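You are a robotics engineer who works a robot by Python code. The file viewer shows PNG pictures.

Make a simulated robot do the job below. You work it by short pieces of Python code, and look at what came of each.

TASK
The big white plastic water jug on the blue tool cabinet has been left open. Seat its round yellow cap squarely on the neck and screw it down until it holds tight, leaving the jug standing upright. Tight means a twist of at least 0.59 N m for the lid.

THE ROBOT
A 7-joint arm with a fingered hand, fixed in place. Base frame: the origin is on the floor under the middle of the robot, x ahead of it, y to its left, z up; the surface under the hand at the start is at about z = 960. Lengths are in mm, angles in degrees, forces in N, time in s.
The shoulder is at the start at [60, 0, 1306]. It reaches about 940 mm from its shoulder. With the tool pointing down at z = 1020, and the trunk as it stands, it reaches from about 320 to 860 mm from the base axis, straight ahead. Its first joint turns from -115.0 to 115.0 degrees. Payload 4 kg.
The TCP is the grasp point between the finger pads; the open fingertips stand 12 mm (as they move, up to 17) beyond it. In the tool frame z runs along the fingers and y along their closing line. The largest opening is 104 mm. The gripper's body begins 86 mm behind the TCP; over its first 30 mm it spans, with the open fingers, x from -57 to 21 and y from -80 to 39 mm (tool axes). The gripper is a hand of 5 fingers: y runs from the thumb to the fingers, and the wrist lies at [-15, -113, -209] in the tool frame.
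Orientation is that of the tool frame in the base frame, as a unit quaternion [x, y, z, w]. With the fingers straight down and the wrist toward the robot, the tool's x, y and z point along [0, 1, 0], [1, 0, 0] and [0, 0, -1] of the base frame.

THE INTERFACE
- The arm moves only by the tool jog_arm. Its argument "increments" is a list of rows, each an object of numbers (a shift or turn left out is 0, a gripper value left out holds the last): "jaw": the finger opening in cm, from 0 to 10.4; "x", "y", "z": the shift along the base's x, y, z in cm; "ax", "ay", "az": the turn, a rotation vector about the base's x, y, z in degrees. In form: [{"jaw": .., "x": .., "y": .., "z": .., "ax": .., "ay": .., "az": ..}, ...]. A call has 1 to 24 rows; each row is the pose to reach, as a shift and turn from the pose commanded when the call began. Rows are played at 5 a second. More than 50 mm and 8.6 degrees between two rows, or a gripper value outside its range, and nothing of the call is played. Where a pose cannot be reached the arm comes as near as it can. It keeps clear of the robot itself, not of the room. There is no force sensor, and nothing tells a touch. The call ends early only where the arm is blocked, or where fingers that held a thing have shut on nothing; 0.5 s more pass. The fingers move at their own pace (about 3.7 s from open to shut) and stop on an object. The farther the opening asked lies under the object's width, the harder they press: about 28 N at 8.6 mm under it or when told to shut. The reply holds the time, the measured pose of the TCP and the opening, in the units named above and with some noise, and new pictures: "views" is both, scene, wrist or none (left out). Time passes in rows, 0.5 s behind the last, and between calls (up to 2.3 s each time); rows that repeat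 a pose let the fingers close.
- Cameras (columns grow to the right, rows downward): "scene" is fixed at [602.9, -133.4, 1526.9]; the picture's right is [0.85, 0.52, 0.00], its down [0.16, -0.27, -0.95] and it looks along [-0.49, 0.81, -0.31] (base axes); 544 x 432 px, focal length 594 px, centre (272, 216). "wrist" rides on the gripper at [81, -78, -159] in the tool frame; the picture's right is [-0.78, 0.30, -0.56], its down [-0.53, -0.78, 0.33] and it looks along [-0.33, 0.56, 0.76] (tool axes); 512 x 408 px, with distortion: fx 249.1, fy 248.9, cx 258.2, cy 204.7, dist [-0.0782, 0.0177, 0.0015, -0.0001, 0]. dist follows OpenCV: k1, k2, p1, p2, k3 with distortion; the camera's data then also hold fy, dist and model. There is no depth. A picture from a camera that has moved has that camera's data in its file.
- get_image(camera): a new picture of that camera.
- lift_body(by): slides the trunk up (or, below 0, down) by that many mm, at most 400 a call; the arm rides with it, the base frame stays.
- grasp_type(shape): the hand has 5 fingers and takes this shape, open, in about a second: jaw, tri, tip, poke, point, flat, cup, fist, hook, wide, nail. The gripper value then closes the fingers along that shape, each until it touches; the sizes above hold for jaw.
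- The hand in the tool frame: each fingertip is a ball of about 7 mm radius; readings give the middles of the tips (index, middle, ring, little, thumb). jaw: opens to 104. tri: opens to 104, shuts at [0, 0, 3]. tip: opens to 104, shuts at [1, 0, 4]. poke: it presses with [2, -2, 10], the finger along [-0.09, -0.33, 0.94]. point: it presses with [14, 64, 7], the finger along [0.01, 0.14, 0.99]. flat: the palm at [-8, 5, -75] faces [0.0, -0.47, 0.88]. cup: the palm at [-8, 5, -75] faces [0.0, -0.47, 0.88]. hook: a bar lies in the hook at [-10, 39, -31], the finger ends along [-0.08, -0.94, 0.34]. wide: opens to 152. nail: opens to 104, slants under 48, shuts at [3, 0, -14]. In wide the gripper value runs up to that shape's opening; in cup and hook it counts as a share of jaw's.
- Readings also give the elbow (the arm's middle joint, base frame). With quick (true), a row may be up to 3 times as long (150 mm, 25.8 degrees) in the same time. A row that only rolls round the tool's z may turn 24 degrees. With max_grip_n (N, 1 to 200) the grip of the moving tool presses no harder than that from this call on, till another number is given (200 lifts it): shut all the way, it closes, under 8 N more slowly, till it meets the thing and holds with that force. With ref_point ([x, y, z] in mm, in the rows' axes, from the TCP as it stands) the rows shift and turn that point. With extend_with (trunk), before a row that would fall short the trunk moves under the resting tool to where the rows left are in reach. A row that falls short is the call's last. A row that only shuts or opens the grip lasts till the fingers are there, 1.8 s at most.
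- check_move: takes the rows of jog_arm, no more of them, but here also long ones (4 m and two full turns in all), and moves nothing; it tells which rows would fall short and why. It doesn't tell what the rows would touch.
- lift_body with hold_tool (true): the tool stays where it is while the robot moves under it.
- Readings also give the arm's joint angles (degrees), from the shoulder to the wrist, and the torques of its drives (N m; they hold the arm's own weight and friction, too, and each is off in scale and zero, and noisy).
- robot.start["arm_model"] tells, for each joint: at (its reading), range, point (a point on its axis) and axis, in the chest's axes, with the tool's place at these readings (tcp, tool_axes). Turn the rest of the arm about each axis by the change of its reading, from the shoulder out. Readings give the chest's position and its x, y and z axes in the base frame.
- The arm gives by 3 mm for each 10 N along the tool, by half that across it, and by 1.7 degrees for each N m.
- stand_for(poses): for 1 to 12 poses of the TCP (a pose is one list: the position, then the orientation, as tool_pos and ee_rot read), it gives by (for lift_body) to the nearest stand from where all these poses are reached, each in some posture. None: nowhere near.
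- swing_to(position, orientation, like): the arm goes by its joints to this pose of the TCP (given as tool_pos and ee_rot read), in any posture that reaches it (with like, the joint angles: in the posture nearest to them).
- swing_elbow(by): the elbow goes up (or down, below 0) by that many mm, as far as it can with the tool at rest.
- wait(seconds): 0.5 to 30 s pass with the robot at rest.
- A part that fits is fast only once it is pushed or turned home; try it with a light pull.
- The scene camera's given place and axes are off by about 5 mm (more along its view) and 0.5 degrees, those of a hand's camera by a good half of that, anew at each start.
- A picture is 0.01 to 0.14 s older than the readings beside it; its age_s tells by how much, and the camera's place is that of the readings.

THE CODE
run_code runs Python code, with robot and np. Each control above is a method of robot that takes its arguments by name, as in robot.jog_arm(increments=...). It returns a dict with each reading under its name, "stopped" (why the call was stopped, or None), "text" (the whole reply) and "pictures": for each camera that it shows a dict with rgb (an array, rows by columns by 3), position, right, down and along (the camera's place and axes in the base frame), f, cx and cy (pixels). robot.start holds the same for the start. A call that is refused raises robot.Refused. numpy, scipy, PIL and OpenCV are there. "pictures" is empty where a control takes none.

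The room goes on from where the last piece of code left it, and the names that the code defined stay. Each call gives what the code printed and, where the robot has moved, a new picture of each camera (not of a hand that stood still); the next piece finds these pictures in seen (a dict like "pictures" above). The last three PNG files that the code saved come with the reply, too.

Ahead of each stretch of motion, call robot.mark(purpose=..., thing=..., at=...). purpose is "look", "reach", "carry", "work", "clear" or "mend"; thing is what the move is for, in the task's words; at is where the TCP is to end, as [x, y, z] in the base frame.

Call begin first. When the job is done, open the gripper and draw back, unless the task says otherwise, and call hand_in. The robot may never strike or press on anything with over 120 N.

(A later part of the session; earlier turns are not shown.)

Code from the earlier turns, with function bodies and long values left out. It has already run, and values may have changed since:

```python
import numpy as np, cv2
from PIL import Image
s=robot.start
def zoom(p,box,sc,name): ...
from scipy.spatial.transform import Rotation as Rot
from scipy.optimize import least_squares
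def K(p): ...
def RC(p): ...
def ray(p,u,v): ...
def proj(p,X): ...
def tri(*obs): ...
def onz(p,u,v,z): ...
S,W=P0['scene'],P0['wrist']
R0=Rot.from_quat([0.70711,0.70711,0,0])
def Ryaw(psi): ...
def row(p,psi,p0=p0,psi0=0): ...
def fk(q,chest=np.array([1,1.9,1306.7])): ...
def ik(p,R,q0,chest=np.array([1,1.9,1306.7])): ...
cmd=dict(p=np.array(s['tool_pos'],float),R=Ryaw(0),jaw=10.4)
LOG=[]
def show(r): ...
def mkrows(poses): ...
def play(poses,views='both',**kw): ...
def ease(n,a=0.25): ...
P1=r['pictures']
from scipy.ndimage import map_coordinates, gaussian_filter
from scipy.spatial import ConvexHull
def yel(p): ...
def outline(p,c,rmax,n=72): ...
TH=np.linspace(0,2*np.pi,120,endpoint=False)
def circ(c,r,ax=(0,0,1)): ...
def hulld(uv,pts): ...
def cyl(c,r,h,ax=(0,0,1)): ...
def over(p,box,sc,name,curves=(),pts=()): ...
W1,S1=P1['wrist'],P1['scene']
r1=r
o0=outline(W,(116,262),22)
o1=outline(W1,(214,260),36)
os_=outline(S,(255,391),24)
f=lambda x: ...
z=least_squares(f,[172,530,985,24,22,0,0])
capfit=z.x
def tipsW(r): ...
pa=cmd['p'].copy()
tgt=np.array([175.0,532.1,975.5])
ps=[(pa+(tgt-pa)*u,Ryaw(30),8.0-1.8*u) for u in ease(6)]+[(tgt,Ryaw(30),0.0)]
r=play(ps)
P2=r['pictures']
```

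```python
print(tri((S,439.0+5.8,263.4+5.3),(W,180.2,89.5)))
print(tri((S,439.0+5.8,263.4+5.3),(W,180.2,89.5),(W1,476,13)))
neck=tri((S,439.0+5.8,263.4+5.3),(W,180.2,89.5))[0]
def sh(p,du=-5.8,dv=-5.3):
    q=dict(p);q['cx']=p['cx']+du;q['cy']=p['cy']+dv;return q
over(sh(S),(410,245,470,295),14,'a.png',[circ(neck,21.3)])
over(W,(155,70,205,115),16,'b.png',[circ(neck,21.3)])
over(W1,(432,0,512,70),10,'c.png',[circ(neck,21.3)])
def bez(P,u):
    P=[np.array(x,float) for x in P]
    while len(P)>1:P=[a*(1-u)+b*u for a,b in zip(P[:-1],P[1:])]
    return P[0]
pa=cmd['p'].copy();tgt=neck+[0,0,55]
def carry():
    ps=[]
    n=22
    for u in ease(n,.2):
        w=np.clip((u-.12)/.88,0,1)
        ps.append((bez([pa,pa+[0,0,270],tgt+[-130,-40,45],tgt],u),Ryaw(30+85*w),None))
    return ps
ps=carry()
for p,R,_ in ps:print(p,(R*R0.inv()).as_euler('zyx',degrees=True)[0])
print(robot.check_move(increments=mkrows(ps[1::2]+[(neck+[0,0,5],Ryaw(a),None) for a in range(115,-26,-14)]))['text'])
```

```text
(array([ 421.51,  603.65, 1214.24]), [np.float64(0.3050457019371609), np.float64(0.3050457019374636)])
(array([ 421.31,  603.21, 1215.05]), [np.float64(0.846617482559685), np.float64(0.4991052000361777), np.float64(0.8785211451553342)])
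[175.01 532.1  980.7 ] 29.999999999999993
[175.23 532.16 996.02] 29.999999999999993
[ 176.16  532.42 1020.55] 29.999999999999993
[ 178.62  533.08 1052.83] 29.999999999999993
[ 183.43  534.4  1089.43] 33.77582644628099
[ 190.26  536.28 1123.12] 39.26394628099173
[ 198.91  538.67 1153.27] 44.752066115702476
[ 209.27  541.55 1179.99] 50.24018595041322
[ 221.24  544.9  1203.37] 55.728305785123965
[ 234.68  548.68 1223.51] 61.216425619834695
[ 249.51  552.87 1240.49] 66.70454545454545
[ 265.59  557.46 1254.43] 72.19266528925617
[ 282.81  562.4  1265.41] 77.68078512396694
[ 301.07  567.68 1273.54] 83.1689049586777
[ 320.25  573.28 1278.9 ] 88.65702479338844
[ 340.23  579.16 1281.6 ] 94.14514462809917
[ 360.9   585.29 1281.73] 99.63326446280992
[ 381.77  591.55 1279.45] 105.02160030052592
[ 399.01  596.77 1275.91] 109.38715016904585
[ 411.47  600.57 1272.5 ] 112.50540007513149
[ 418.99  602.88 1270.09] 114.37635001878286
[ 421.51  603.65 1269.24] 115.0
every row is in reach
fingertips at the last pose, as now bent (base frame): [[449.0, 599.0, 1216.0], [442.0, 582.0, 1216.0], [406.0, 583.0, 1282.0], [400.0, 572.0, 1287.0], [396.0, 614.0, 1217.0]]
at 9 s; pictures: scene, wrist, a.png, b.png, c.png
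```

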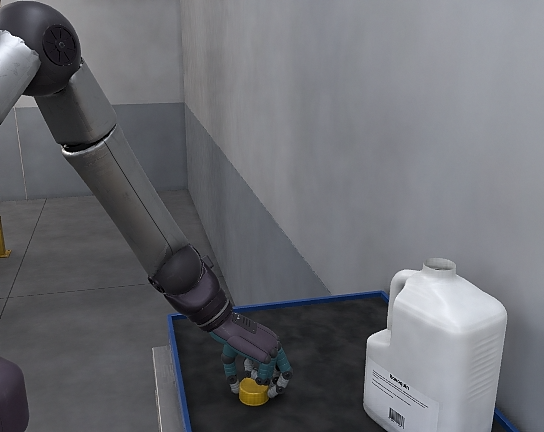

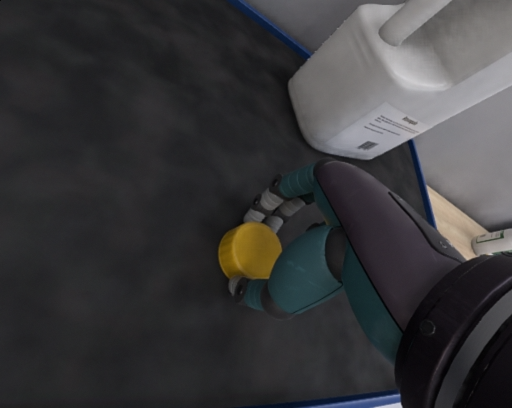

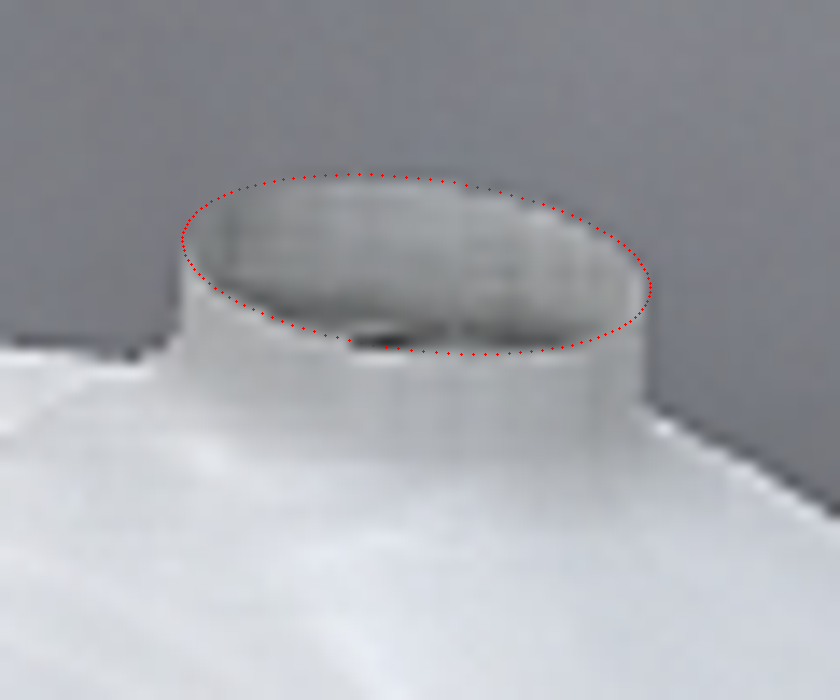

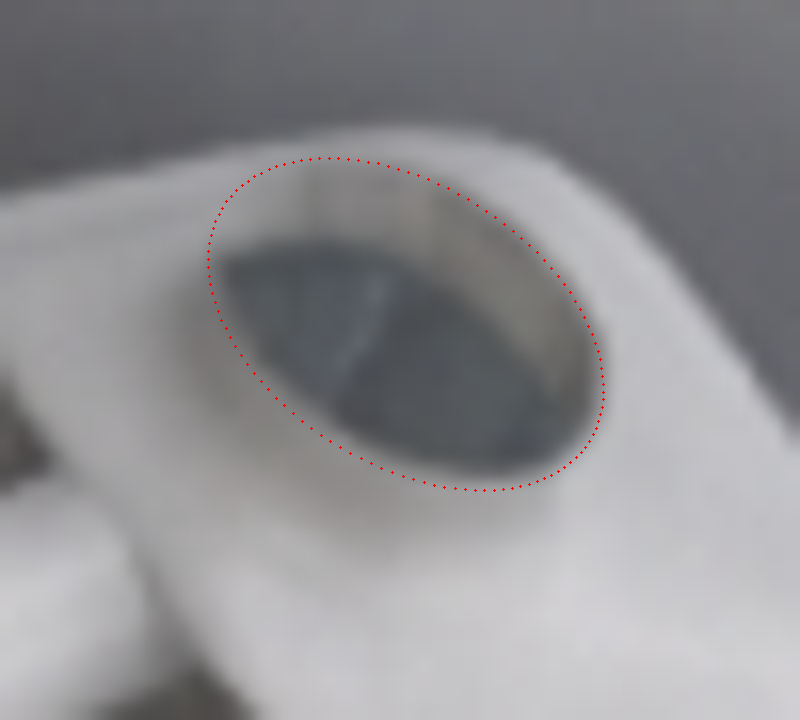

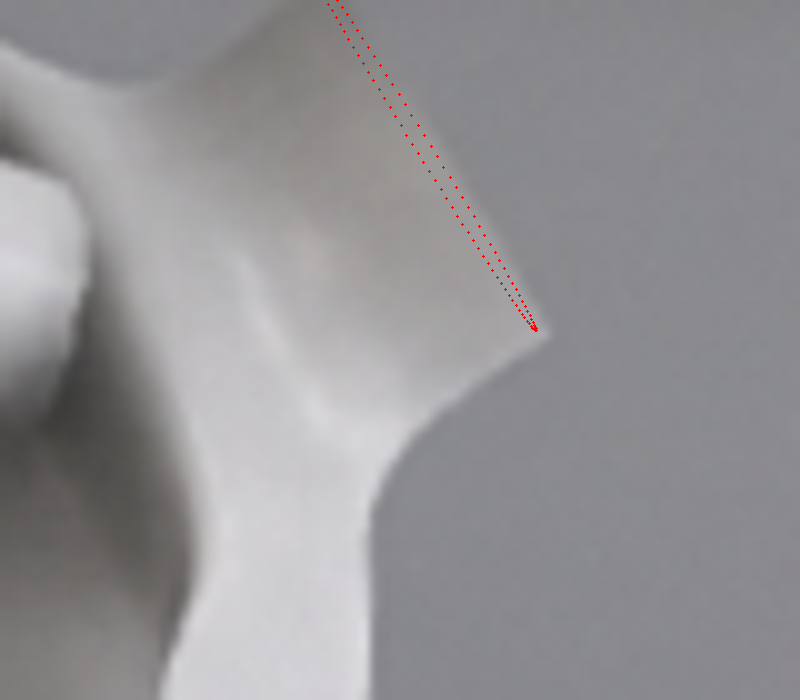

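```python
robot.mark(purpose='carry',thing='yellow cap',at=[421.4,603.4,1228])
r=play(ps);P3=r['pictures'];r3=r
neck=np.array([421.4,603.4,1215.])
over(P3['wrist'],(165,190,315,320),7,'a.png',[circ(neck,21.3),tipsW(r)])
over(sh(P3['scene']),(395,190,485,290),10,'b.png',[circ(neck,21.3),tipsW(r)])
```

```text
t 14.2 pos [422.4, 602.2, 1269.8] yaw,tilt [115.07   0.22  -0.05] grip 35.3 stopped None
  tips [[9.3, 24.3, 4.0], [-8.4, 25.5, 3.9], [-24.7, -3.5, -65.9], [-36.7, -5.3, -69.6], [1.8, -28.9, 3.3]]
  q [-37.1, 68.0, 62.0, 28.0, -25.6, 75.1, -55.3] tau [0.28, -24.39, 3.85, -4.45, 0.75, -0.51, 0.14] chest [2.1, 3.3, 1306.4]
at 14 s; pictures: scene, wrist, a.png, b.png
```

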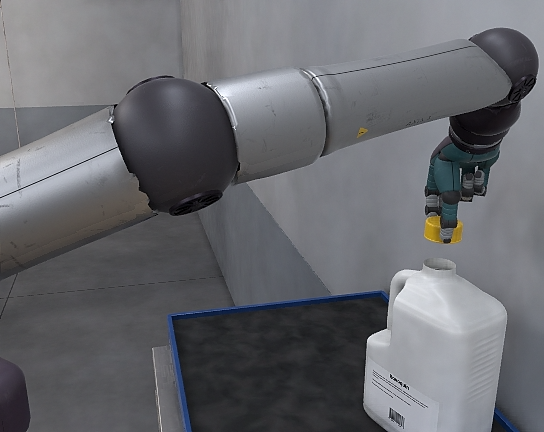

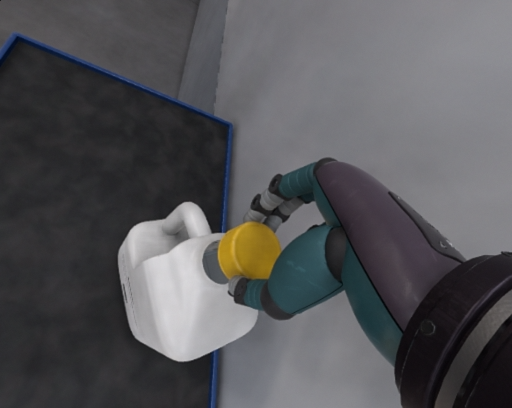

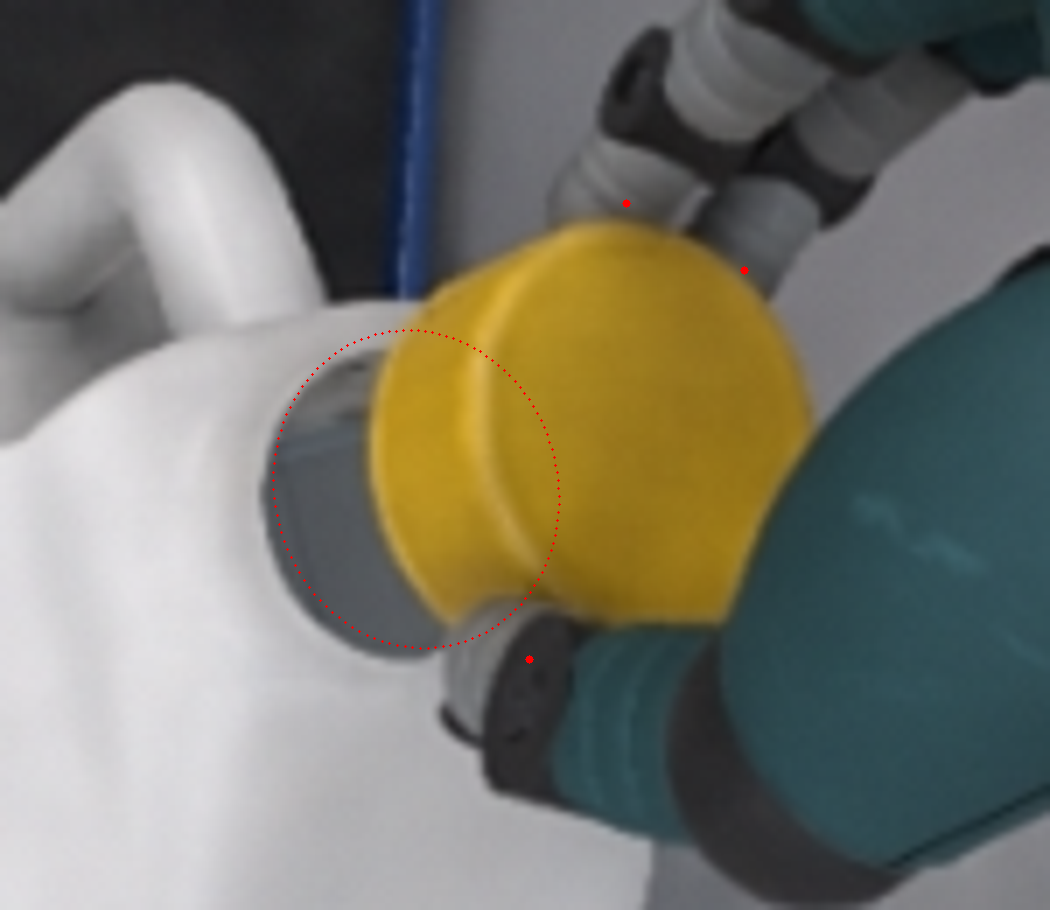

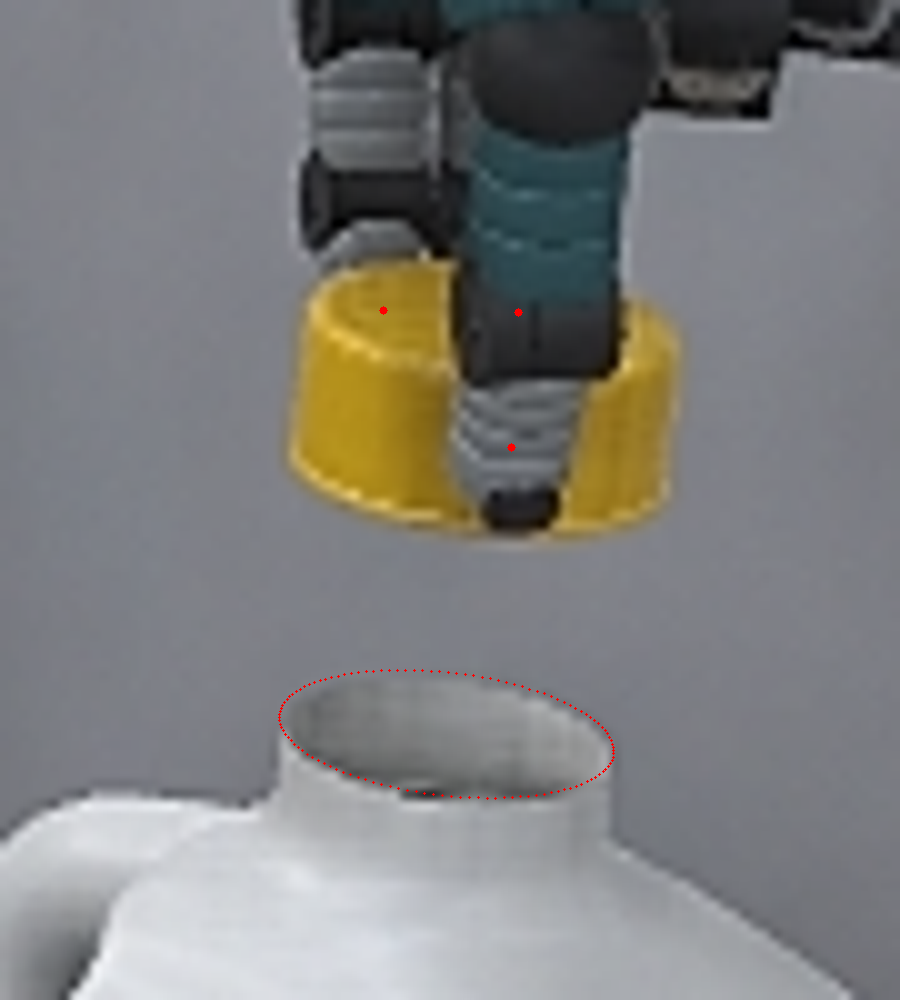

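```python
def avg(cam,n=4):
    ims=[robot.get_image(camera=cam) for _ in range(n)]
    ps_=[i['pictures'][cam] for i in ims];p=dict(ps_[0])
    p['rgb']=np.mean([q['rgb'] for q in ps_],0).round().astype(np.uint8)
    for k in('position','right','down','along'):p[k]=np.mean([q[k] for q in ps_],0)
    return p
W3,S3=avg('wrist'),avg('scene')
def edges(p,X,img,keep,span=3.5,step=2,sign=None):
    uv=proj(p,X);h=ConvexHull(uv);V=uv[h.vertices];V=np.r_[V,V[:1]]
    L=np.r_[0,np.cumsum(np.linalg.norm(np.diff(V,axis=0),axis=1))];out=[]
    at=lambda l:np.array([np.interp(l%L[-1],L,V[:,0]),np.interp(l%L[-1],L,V[:,1])])
    for l in np.arange(0,L[-1],step):
        c=at(l);t=at(l+1)-at(l-1);n=np.array([t[1],-t[0]]);n/=np.linalg.norm(n)
        if not keep(*c):continue
        d=np.arange(-span,span,.1);y=map_coordinates(img,[c[1]+d*n[1],c[0]+d*n[0]],order=3)
        g=np.gradient(y);g=np.abs(g) if sign is None else g*sign
        k=np.argmax(g)
        if 1<k<len(d)-2:out.append(c+d[k]*n)
    return np.array(out)
blue=lambda p:p['rgb'][...,2].astype(float)
gray=lambda p:p['rgb'].astype(float).mean(2)
R3=Rot.from_quat(r3['ee_rot']);c0=np.array(r3['tool_pos'])+R3.apply([0.5,-1,-5.7])
Ss=sh(S3)
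ecw=edges(W3,cyl(c0,23.5,21.4),yel(W3),lambda u,v:(v<250) or (u<230 and v<277),sign=-1)
ecs=edges(Ss,cyl(c0,23.5,21.4),yel(S3),lambda u,v:u<438 or u>458 or (v>238 and (u<441 or u>452)),sign=-1,step=1.5)
enw=edges(W3,circ(neck+[1,-1.5,0],21.3),gray(W3),lambda u,v:u<217 or (v>280 and u<226),sign=1)
ens=edges(Ss,circ(neck,21.3),gray(S3),lambda u,v:True,span=1.5,step=1.5)
def f(x):
    C=cyl(x[:3],x[3],x[4],[x[5],x[6],1]);N=circ(x[7:10],x[10])
    return np.r_[hulld(proj(W3,C),ecw),hulld(proj(Ss,C),ecs),hulld(proj(W3,N),enw),hulld(proj(Ss,N),ens)]
z=least_squares(f,np.r_[c0,23.5,21.4,0,0,neck,21.3],loss='soft_l1',f_scale=.3);x=z.x
print('c0',c0,'cap',x[:5],'tilt',np.degrees(x[5:7]),'neck',x[7:],np.std(z.fun))
def f2(x):
    C=cyl(x[:3],x[3],x[4],[x[5],x[6],1]);N=circ(x[7:10],x[10])
    return np.r_[hulld(proj(W3,C),ecw),hulld(proj(Ss,C)+x[11:13],ecs),hulld(proj(W3,N),enw),hulld(proj(Ss,N)+x[11:13],ens),(x[2]-c0[2])]
z2=least_squares(f2,np.r_[x,0,0],loss='soft_l1',f_scale=.3);x2=z2.x
print('cap',x2[:5],'tilt',np.degrees(x2[5:7]),'neck',x2[7:],np.std(z2.fun))
cs=[cyl(x[:3],x[3],x[4],[x[5],x[6],1]),circ(x[7:10],x[10])]
over(W3,(190,210,295,295),9,'a.png',cs,np.r_[ecw,enw]);over(Ss,(410,205,475,280),13,'b.png',cs,np.r_[ecs,ens])
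```

```text
c0 [ 422.39  601.09 1275.5 ] cap [ 423.05  599.   1273.89   23.43   19.94] tilt [ 1.54 -0.5 ] neck [ 421.86  600.5  1215.23   20.83] 0.27173711349826773
cap [ 422.44  597.9  1275.21   23.04   20.09] tilt [ 1.5  -1.69] neck [ 421.42  599.75 1216.3    20.57    0.9     0.66] 0.1705966645369843
at 14 s; pictures: a.png, b.png
```

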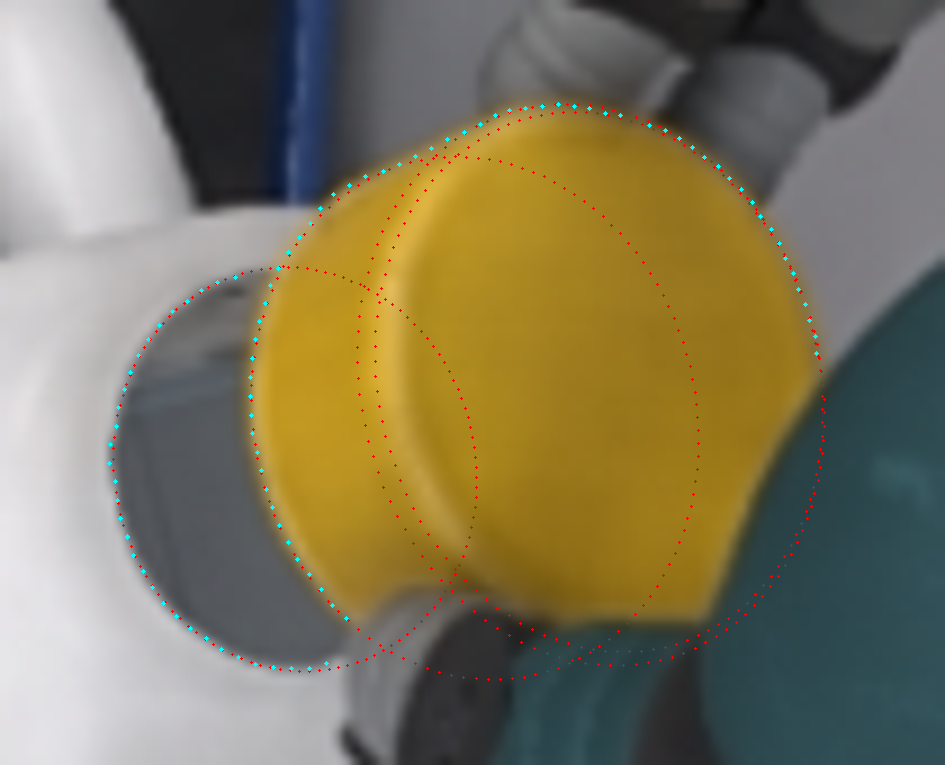

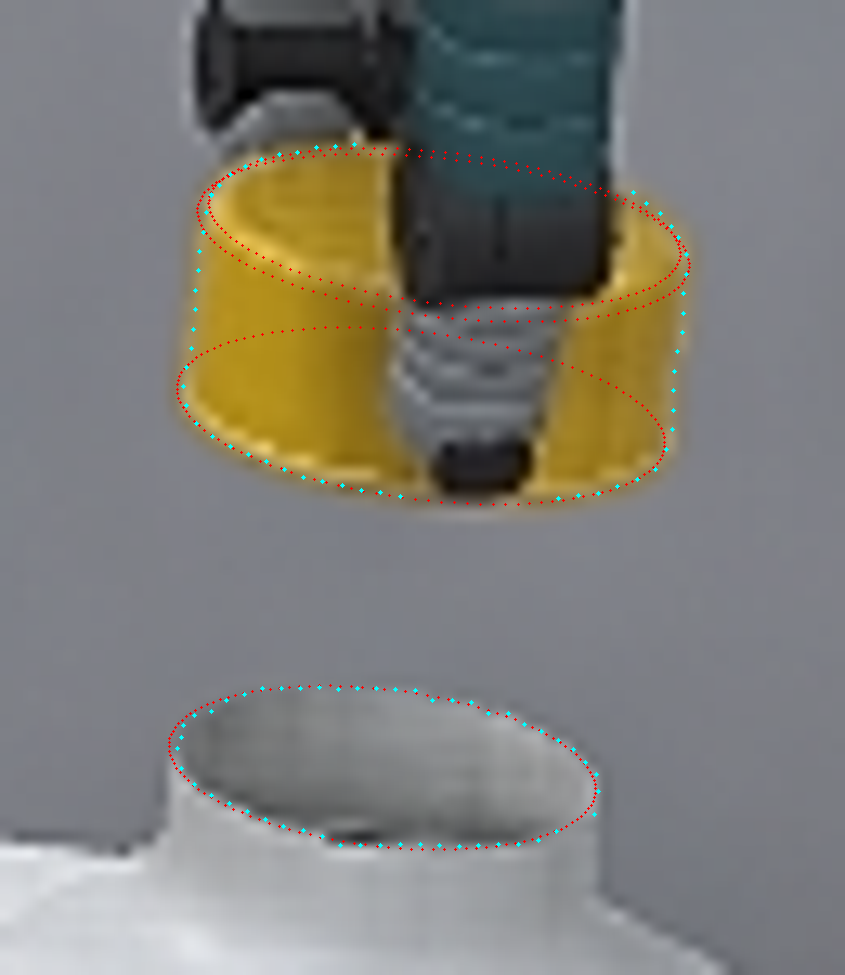

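```python
robot.mark(purpose='carry',thing='yellow cap',at=[421.6,603.6,1223])
pa=cmd['p'].copy();print(pa)
d=np.array([-0.8,1.4,0])
ps=[(pa+d*min(1,dz/25)+[0,0,-dz],Ryaw(115),None) for dz in (5,14,23,30,35,38,41,44,46)]
r=play(ps);P4=r['pictures'];r4=r;print('cmd',cmd['p'])
neck=np.array([421.8,601,1215.2])
def look(r):
    P=r['pictures']
    over(P['wrist'],(165,190,315,320),6,'a.png',[circ(neck,21.),tipsW(r)])
    over(sh(P['scene']),(395,215,485,305),10,'b.png',[circ(neck,21.)])
look(r)
```

```text
[ 421.51  603.65 1269.24]
t 16.4 pos [420.7, 603.5, 1228.0] yaw,tilt [115.07   0.14   0.09] grip 35.6 stopped None
  tips [[7.8, 24.1, 4.0], [-9.1, 24.9, 2.9], [-24.7, -3.5, -65.9], [-36.7, -5.3, -69.6], [0.3, -29.7, 2.7]]
  q [-34.8, 69.7, 61.3, 34.2, -25.4, 69.0, -55.8] tau [-1.72, -18.83, 2.98, -2.71, 0.34, 0.18, 0.11] chest [1.5, 2.1, 1304.9]
cmd [ 420.71  605.05 1223.24]
at 16 s; pictures: scene, wrist, a.png, b.png
```

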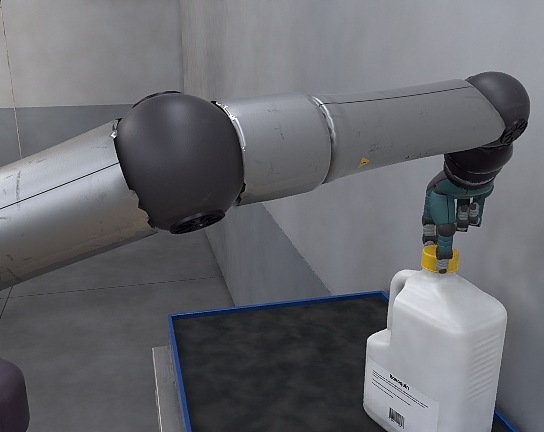

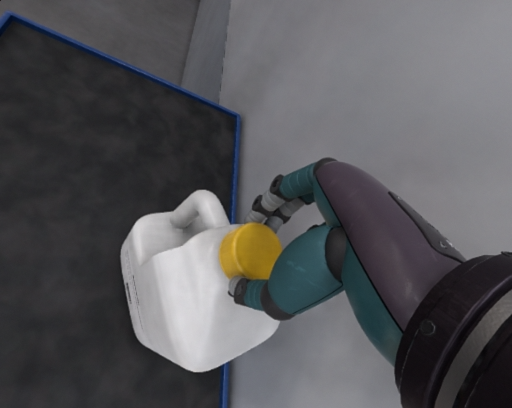

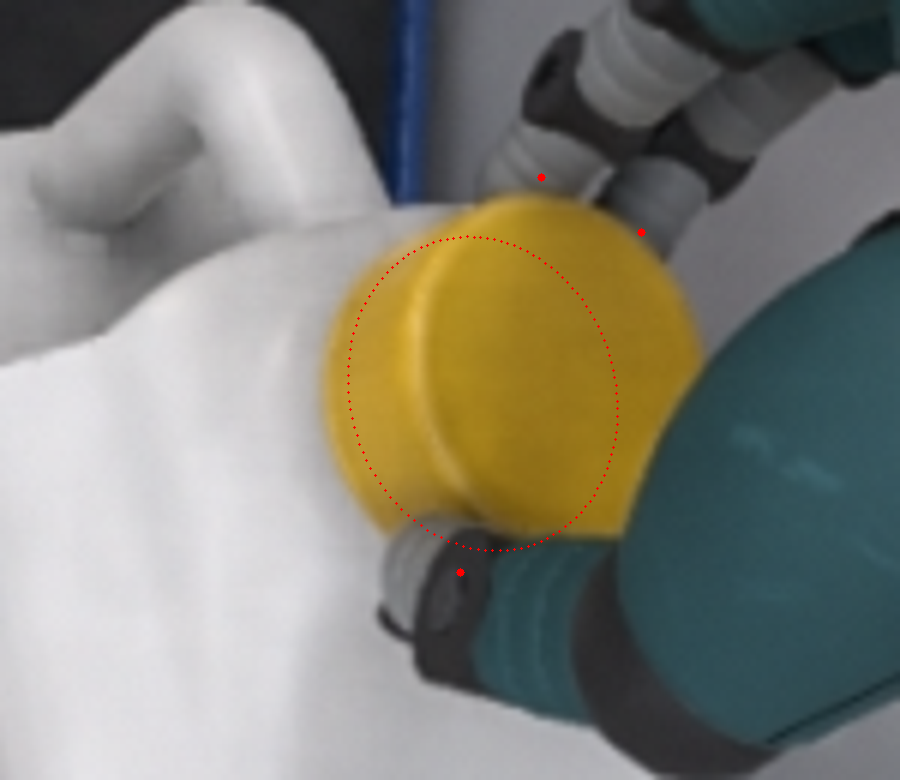

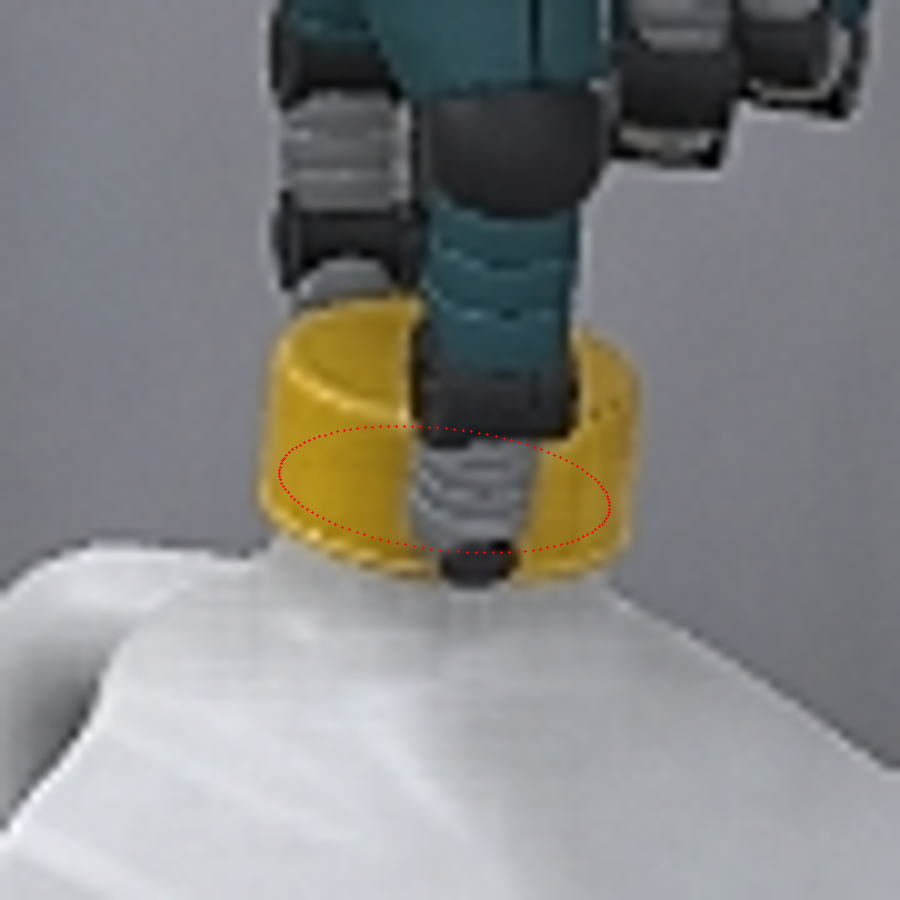

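```python
def fitcap(r,keepS,keepW=lambda u,v:(v<250) or (u<230 and v<277),c0=None,draw=True):
    Wp,Sp=avg('wrist'),sh(avg('scene'),-5.3,-5.0)
    R=Rot.from_quat(r['ee_rot'])
    if c0 is None:c0=np.array(r['tool_pos'])+R.apply([0.7,-3.2,-4.8])
    x=np.r_[c0,23.3,20.3,0,0]
    for it in range(2):
        C=cyl(x[:3],x[3],x[4],[x[5],x[6],1])
        ew=edges(Wp,C,yel(Wp),keepW,sign=-1);es=edges(Sp,C,yel(Sp),keepS,sign=-1,step=1.5)
        def f(x):
            C=cyl(x[:3],x[3],x[4],[x[5],x[6],1]);return np.r_[hulld(proj(Wp,C),ew),hulld(proj(Sp,C),es)]
        z=least_squares(f,x,loss='cauchy',f_scale=.3);x=z.x
    print('cap top',x[:3],'r,h',x[3:5],'tilt',np.degrees(x[5:]),'res',np.median(abs(z.fun)),'in tool',R.inv().apply(x[:3]-r['tool_pos']))
    C=cyl(x[:3],x[3],x[4],[x[5],x[6],1])
    if draw:over(Wp,(190,200,305,305),8,'a.png',[C],ew);over(Sp,(405,230,475,295),13,'b.png',[C],es)
    return x
x4=fitcap(r4,lambda u,v:u<434 or u>454 or (v>268 and (u<437 or u>448)))
```

```text
cap top [ 422.07  599.38 1233.88] r,h [22.79 20.54] tilt [ 0.57 -2.66] res 0.10546337267856387 in tool [ 0.52 -4.3  -5.89]
at 16 s; pictures: a.png, b.png
```

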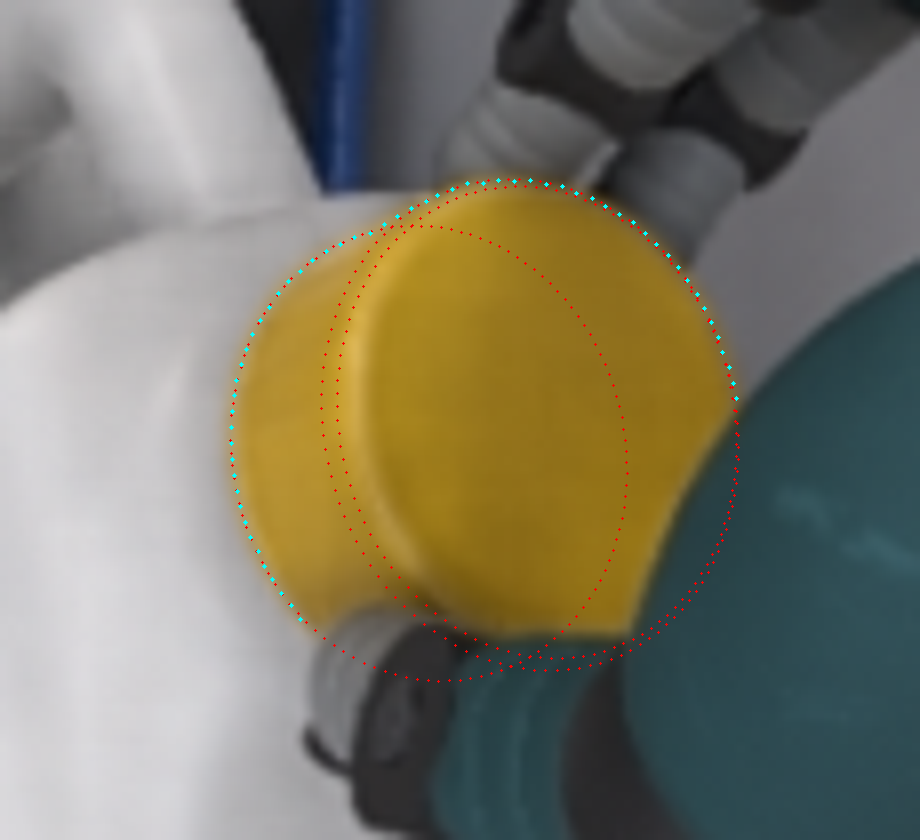

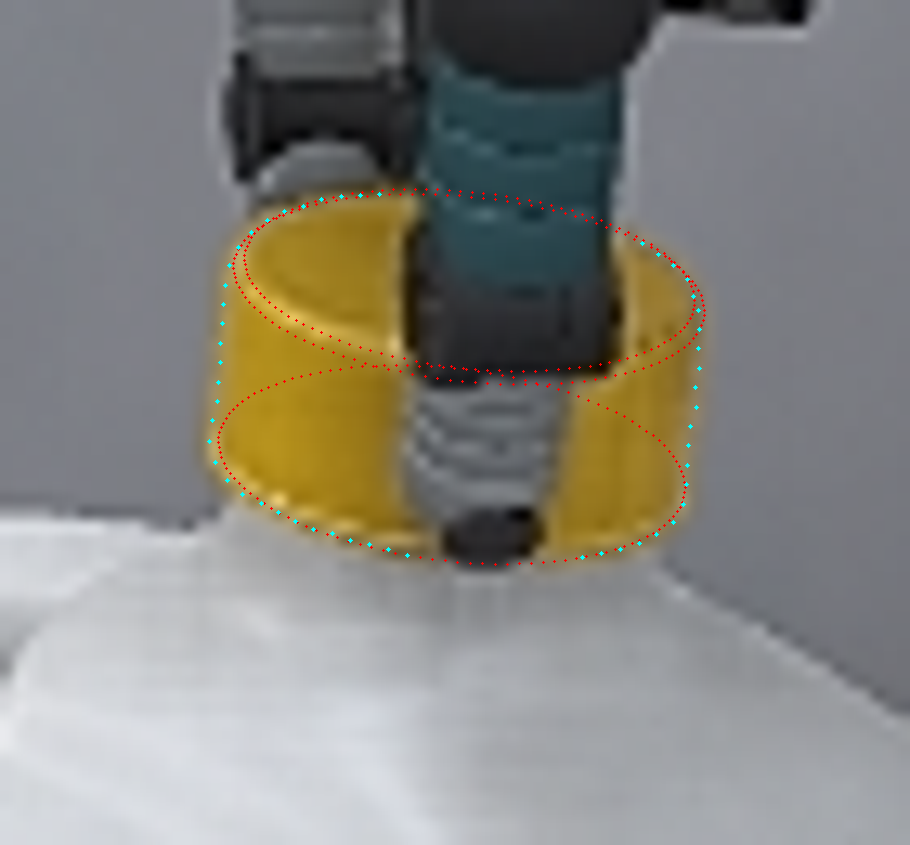

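```python
OFF=np.array([0,-2.3,0])
AX=cmd['p']+Ryaw(115).apply(OFF);print('axis (commanded)',AX)
def at(psi,z,j=None):
    p=AX-Ryaw(psi).apply(OFF);p[2]=z;return (p,Ryaw(psi),j)
def jugshift(p,ref=S3):
    out=[]
    for (u,v,w,h) in [(386,368,28,20),(384,403,24,26),(360,328,26,28),(490,298,22,30)]:
        T=gray(ref)[v:v+h,u:u+w].astype(np.float32);m=14
        I=gray(p)[v-m:min(v+h+m,432),u-m:u+w+m].astype(np.float32)
        T=cv2.resize(T,None,fx=5,fy=5,interpolation=cv2.INTER_CUBIC);I=cv2.resize(I,None,fx=5,fy=5,interpolation=cv2.INTER_CUBIC)
        _,sc,_,l=cv2.minMaxLoc(cv2.matchTemplate(I,T,cv2.TM_CCOEFF_NORMED));out.append((round(l[0]/5-m,1),round(l[1]/5-m,1),round(sc,2)))
    print('jug shift px',out)
jugshift(P4['scene'])
robot.mark(purpose='work',thing='yellow cap',at=list(at(45,1226)[0]))
r=play([at(115-70*u,1223.2-0.7*u) for u in ease(11,.2)]);r5=r;print('cmd',cmd['p'])
jugshift(r['pictures']['scene']);look(r)
```

```text
axis (commanded) [ 421.68  602.97 1223.24]
jug shift px [(0.0, 0.0, 0.99), (0.0, 0.0, 0.99), (0.0, 0.0, 1.0), (0.0, 0.0, 0.99)]
t 19.3 pos [423.0, 602.8, 1226.5] yaw,tilt [44.97  0.12  0.3 ] grip 34.0 stopped None
  tips [[7.8, 24.1, 4.0], [-8.9, 26.8, 2.6], [-24.7, -3.5, -65.9], [-36.7, -5.3, -69.6], [-0.9, -28.3, 3.0]]
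  q [-49.1, 47.9, 21.2, 61.7, -37.9, 40.0, 36.1] tau [0.08, -17.28, 0.38, -3.93, -0.3, 0.68, -0.05] chest [1.5, 2.7, 1304.7]
cmd [ 423.31  604.59 1222.5 ]
jug shift px [(0.4, 0.0, 0.77), (-0.2, -0.4, 0.88), (0.4, -0.2, 0.99), (0.0, 0.2, 0.99)]
at 19 s; pictures: scene, wrist, a.png, b.png
```

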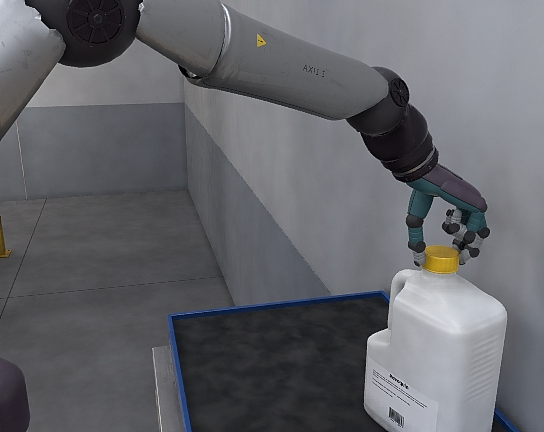

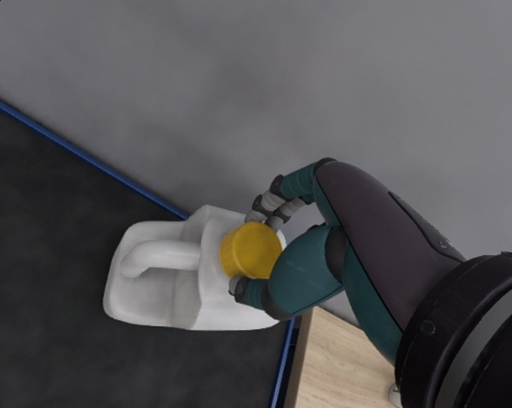

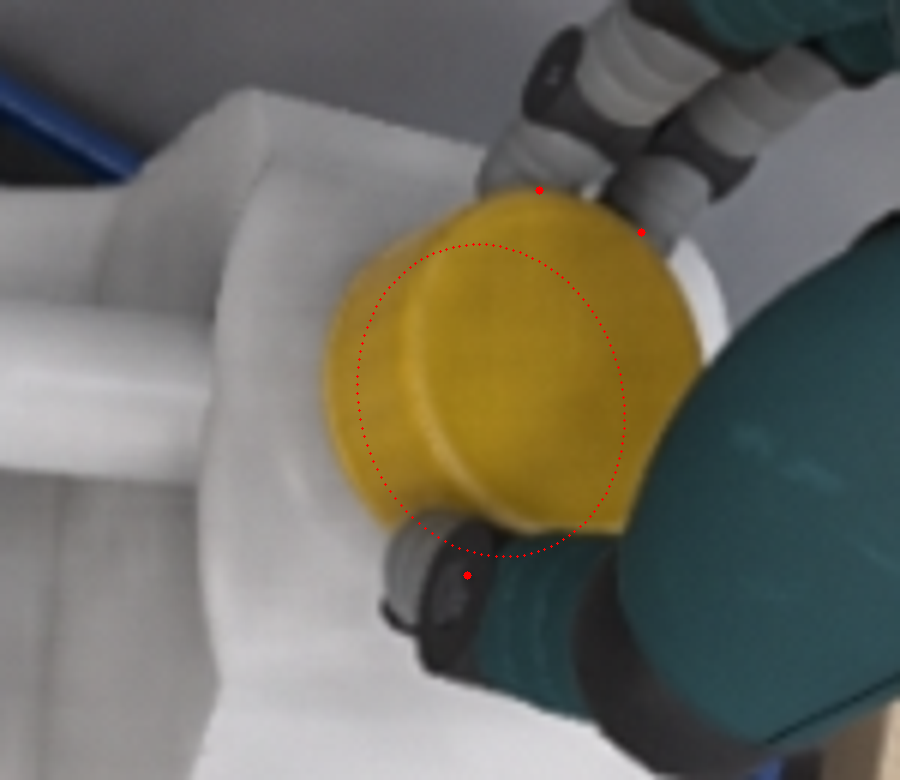

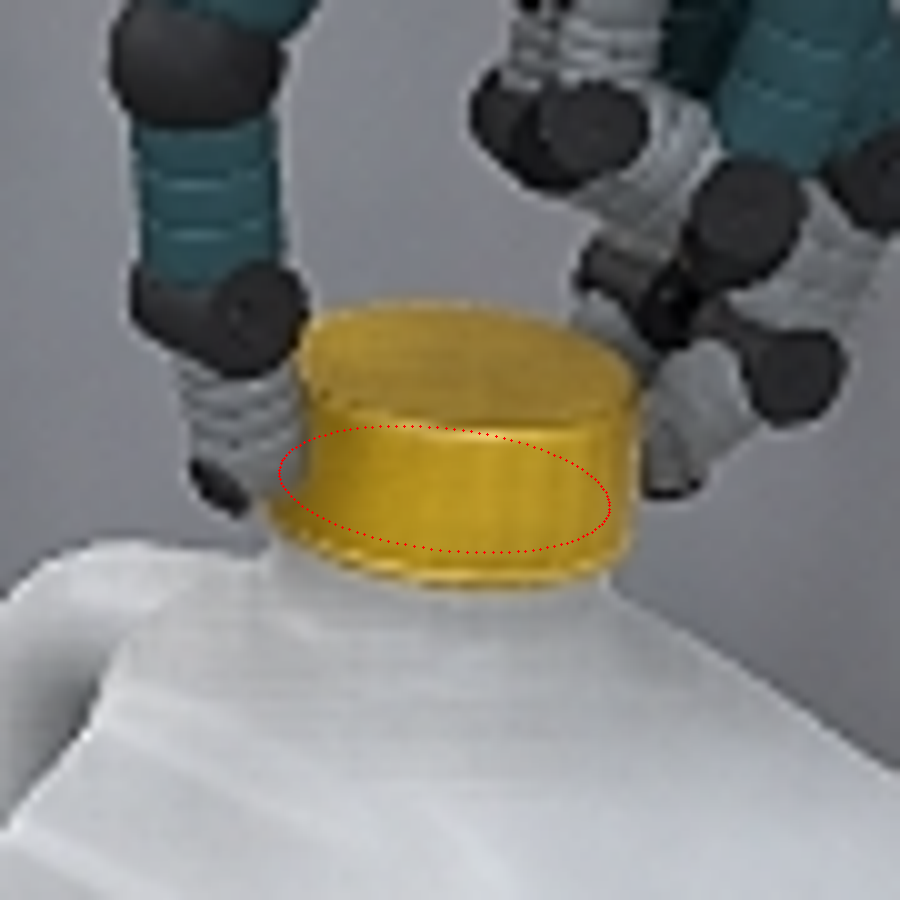

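```python
x5=fitcap(r5,lambda u,v:(v<251 and 428<u<451) or v>267,draw=False)
robot.mark(purpose='work',thing='yellow cap',at=list(at(-15,1225)[0]))
r=play([at(45-60*u,1222.5-0.7*u) for u in ease(10,.2)]);r6=r;print('cmd',cmd['p'])
jugshift(r['pictures']['scene']);look(r)
```

```text
cap top [ 421.46  601.91 1232.27] r,h [23.23 20.85] tilt [-0.65 -0.9 ] res 0.09907788985105981 in tool [ 0.49 -1.71 -5.77]
t 21.7 pos [426.6, 601.9, 1226.2] yaw,tilt [-14.95  -0.31   0.53] grip 33.7 stopped None
  tips [[8.6, 23.5, 4.0], [-9.0, 25.0, 3.2], [-24.7, -3.5, -65.9], [-36.7, -5.3, -69.6], [-0.9, -28.3, 3.0]]
  q [-67.2, 62.5, 2.0, 32.6, -39.0, 81.2, 88.0] tau [-0.49, -18.47, -0.38, -4.29, 0.03, 1.22, -0.1] chest [1.1, 2.7, 1307.3]
cmd [ 423.9   602.37 1221.8 ]
jug shift px [(-0.8, -0.2, 0.87), (-1.0, -0.2, 0.94), (0.2, 0.0, 0.99), (-0.2, 1.0, 0.98)]
at 22 s; pictures: scene, wrist, a.png, b.png
```

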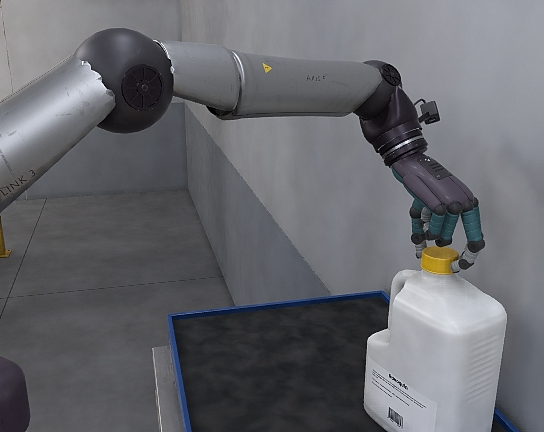

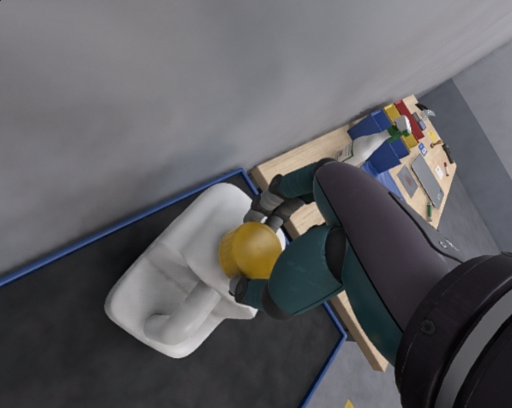

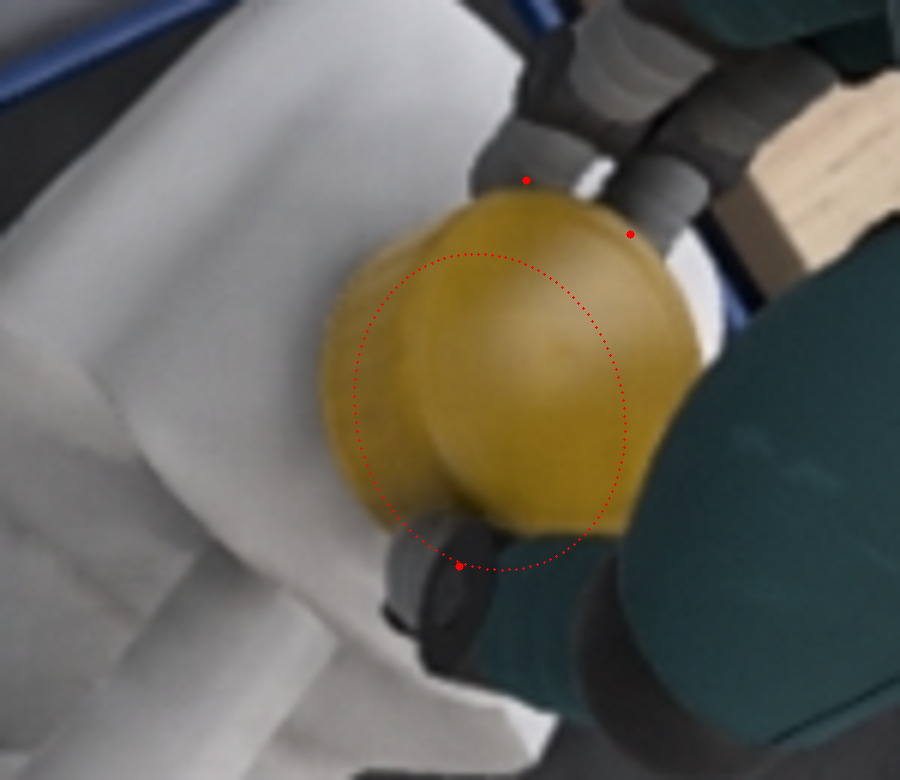

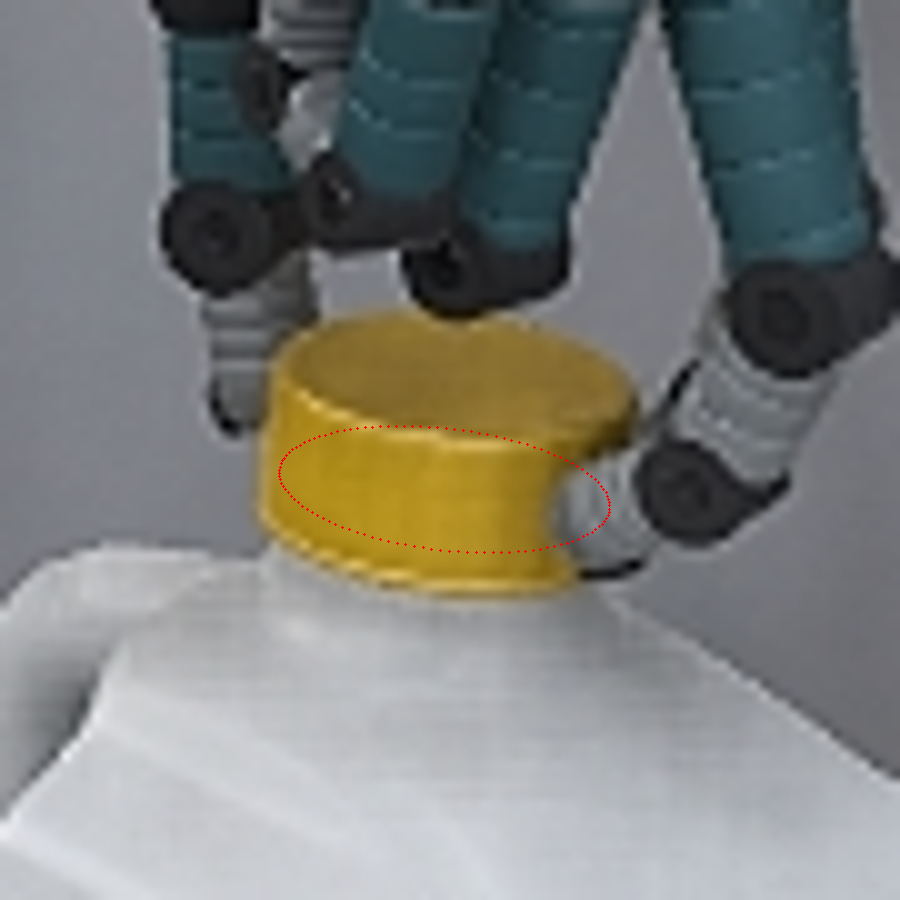

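```python
x6=fitcap(r6,lambda u,v:(u<450 and v>262) or (v<256 and u>447) or (v<252 and 424<u<435),draw=False)
def regrip(a,b,z):
    ps=[at(a,z),at(a,z,6.2)]
    U=ease(10,.25)
    for u in U[:-1]:ps.append((np.r_[AX[:2],z],Ryaw(a+(b-a)*u),6.2))
    ps.append(at(b,z,6.2))
    return ps
robot.mark(purpose='reach',thing='yellow cap',at=list(at(115,1226)[0]))
r=play(regrip(-15,115,1225.5));r7=r;print('cmd',cmd['p'])
jugshift(r['pictures']['scene'])
x7=fitcap(r7,lambda u,v:u<434 or u>457 or (v>268 and (u<437 or u>452)))
```

```text
cap top [ 423.88  601.52 1231.15] r,h [23.31 20.94] tilt [-3.56  1.04] res 0.2107717346102902 in tool [-1.02 -2.51 -4.97]
t 25.5 pos [421.7, 602.3, 1227.4] yaw,tilt [114.96   0.09  -0.14] grip 63.1 stopped None
  tips [[9.8, 38.3, 4.1], [-8.8, 39.2, 3.5], [-25.2, -7.4, -54.9], [-35.5, -8.7, -62.0], [0.3, -39.5, 3.1]]
  q [-34.9, 69.6, 60.8, 34.3, -25.1, 69.0, -55.9] tau [-0.8, -23.4, 4.71, -5.03, 0.77, -0.35, 0.06] chest [0.3, 2.8, 1305.2]
cmd [ 420.71  605.05 1225.5 ]
jug shift px [(-0.8, 0.0, 0.75), (-1.2, -0.2, 0.86), (0.0, 0.0, 0.99), (-0.4, 1.2, 0.99)]
cap top [ 421.68  598.17 1231.98] r,h [23.06 19.87] tilt [ 0.41 -2.75] res 0.12004518213129245 in tool [ 1.77 -3.74 -4.57]
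at 26 s; pictures: scene, wrist, a.png, b.png
```

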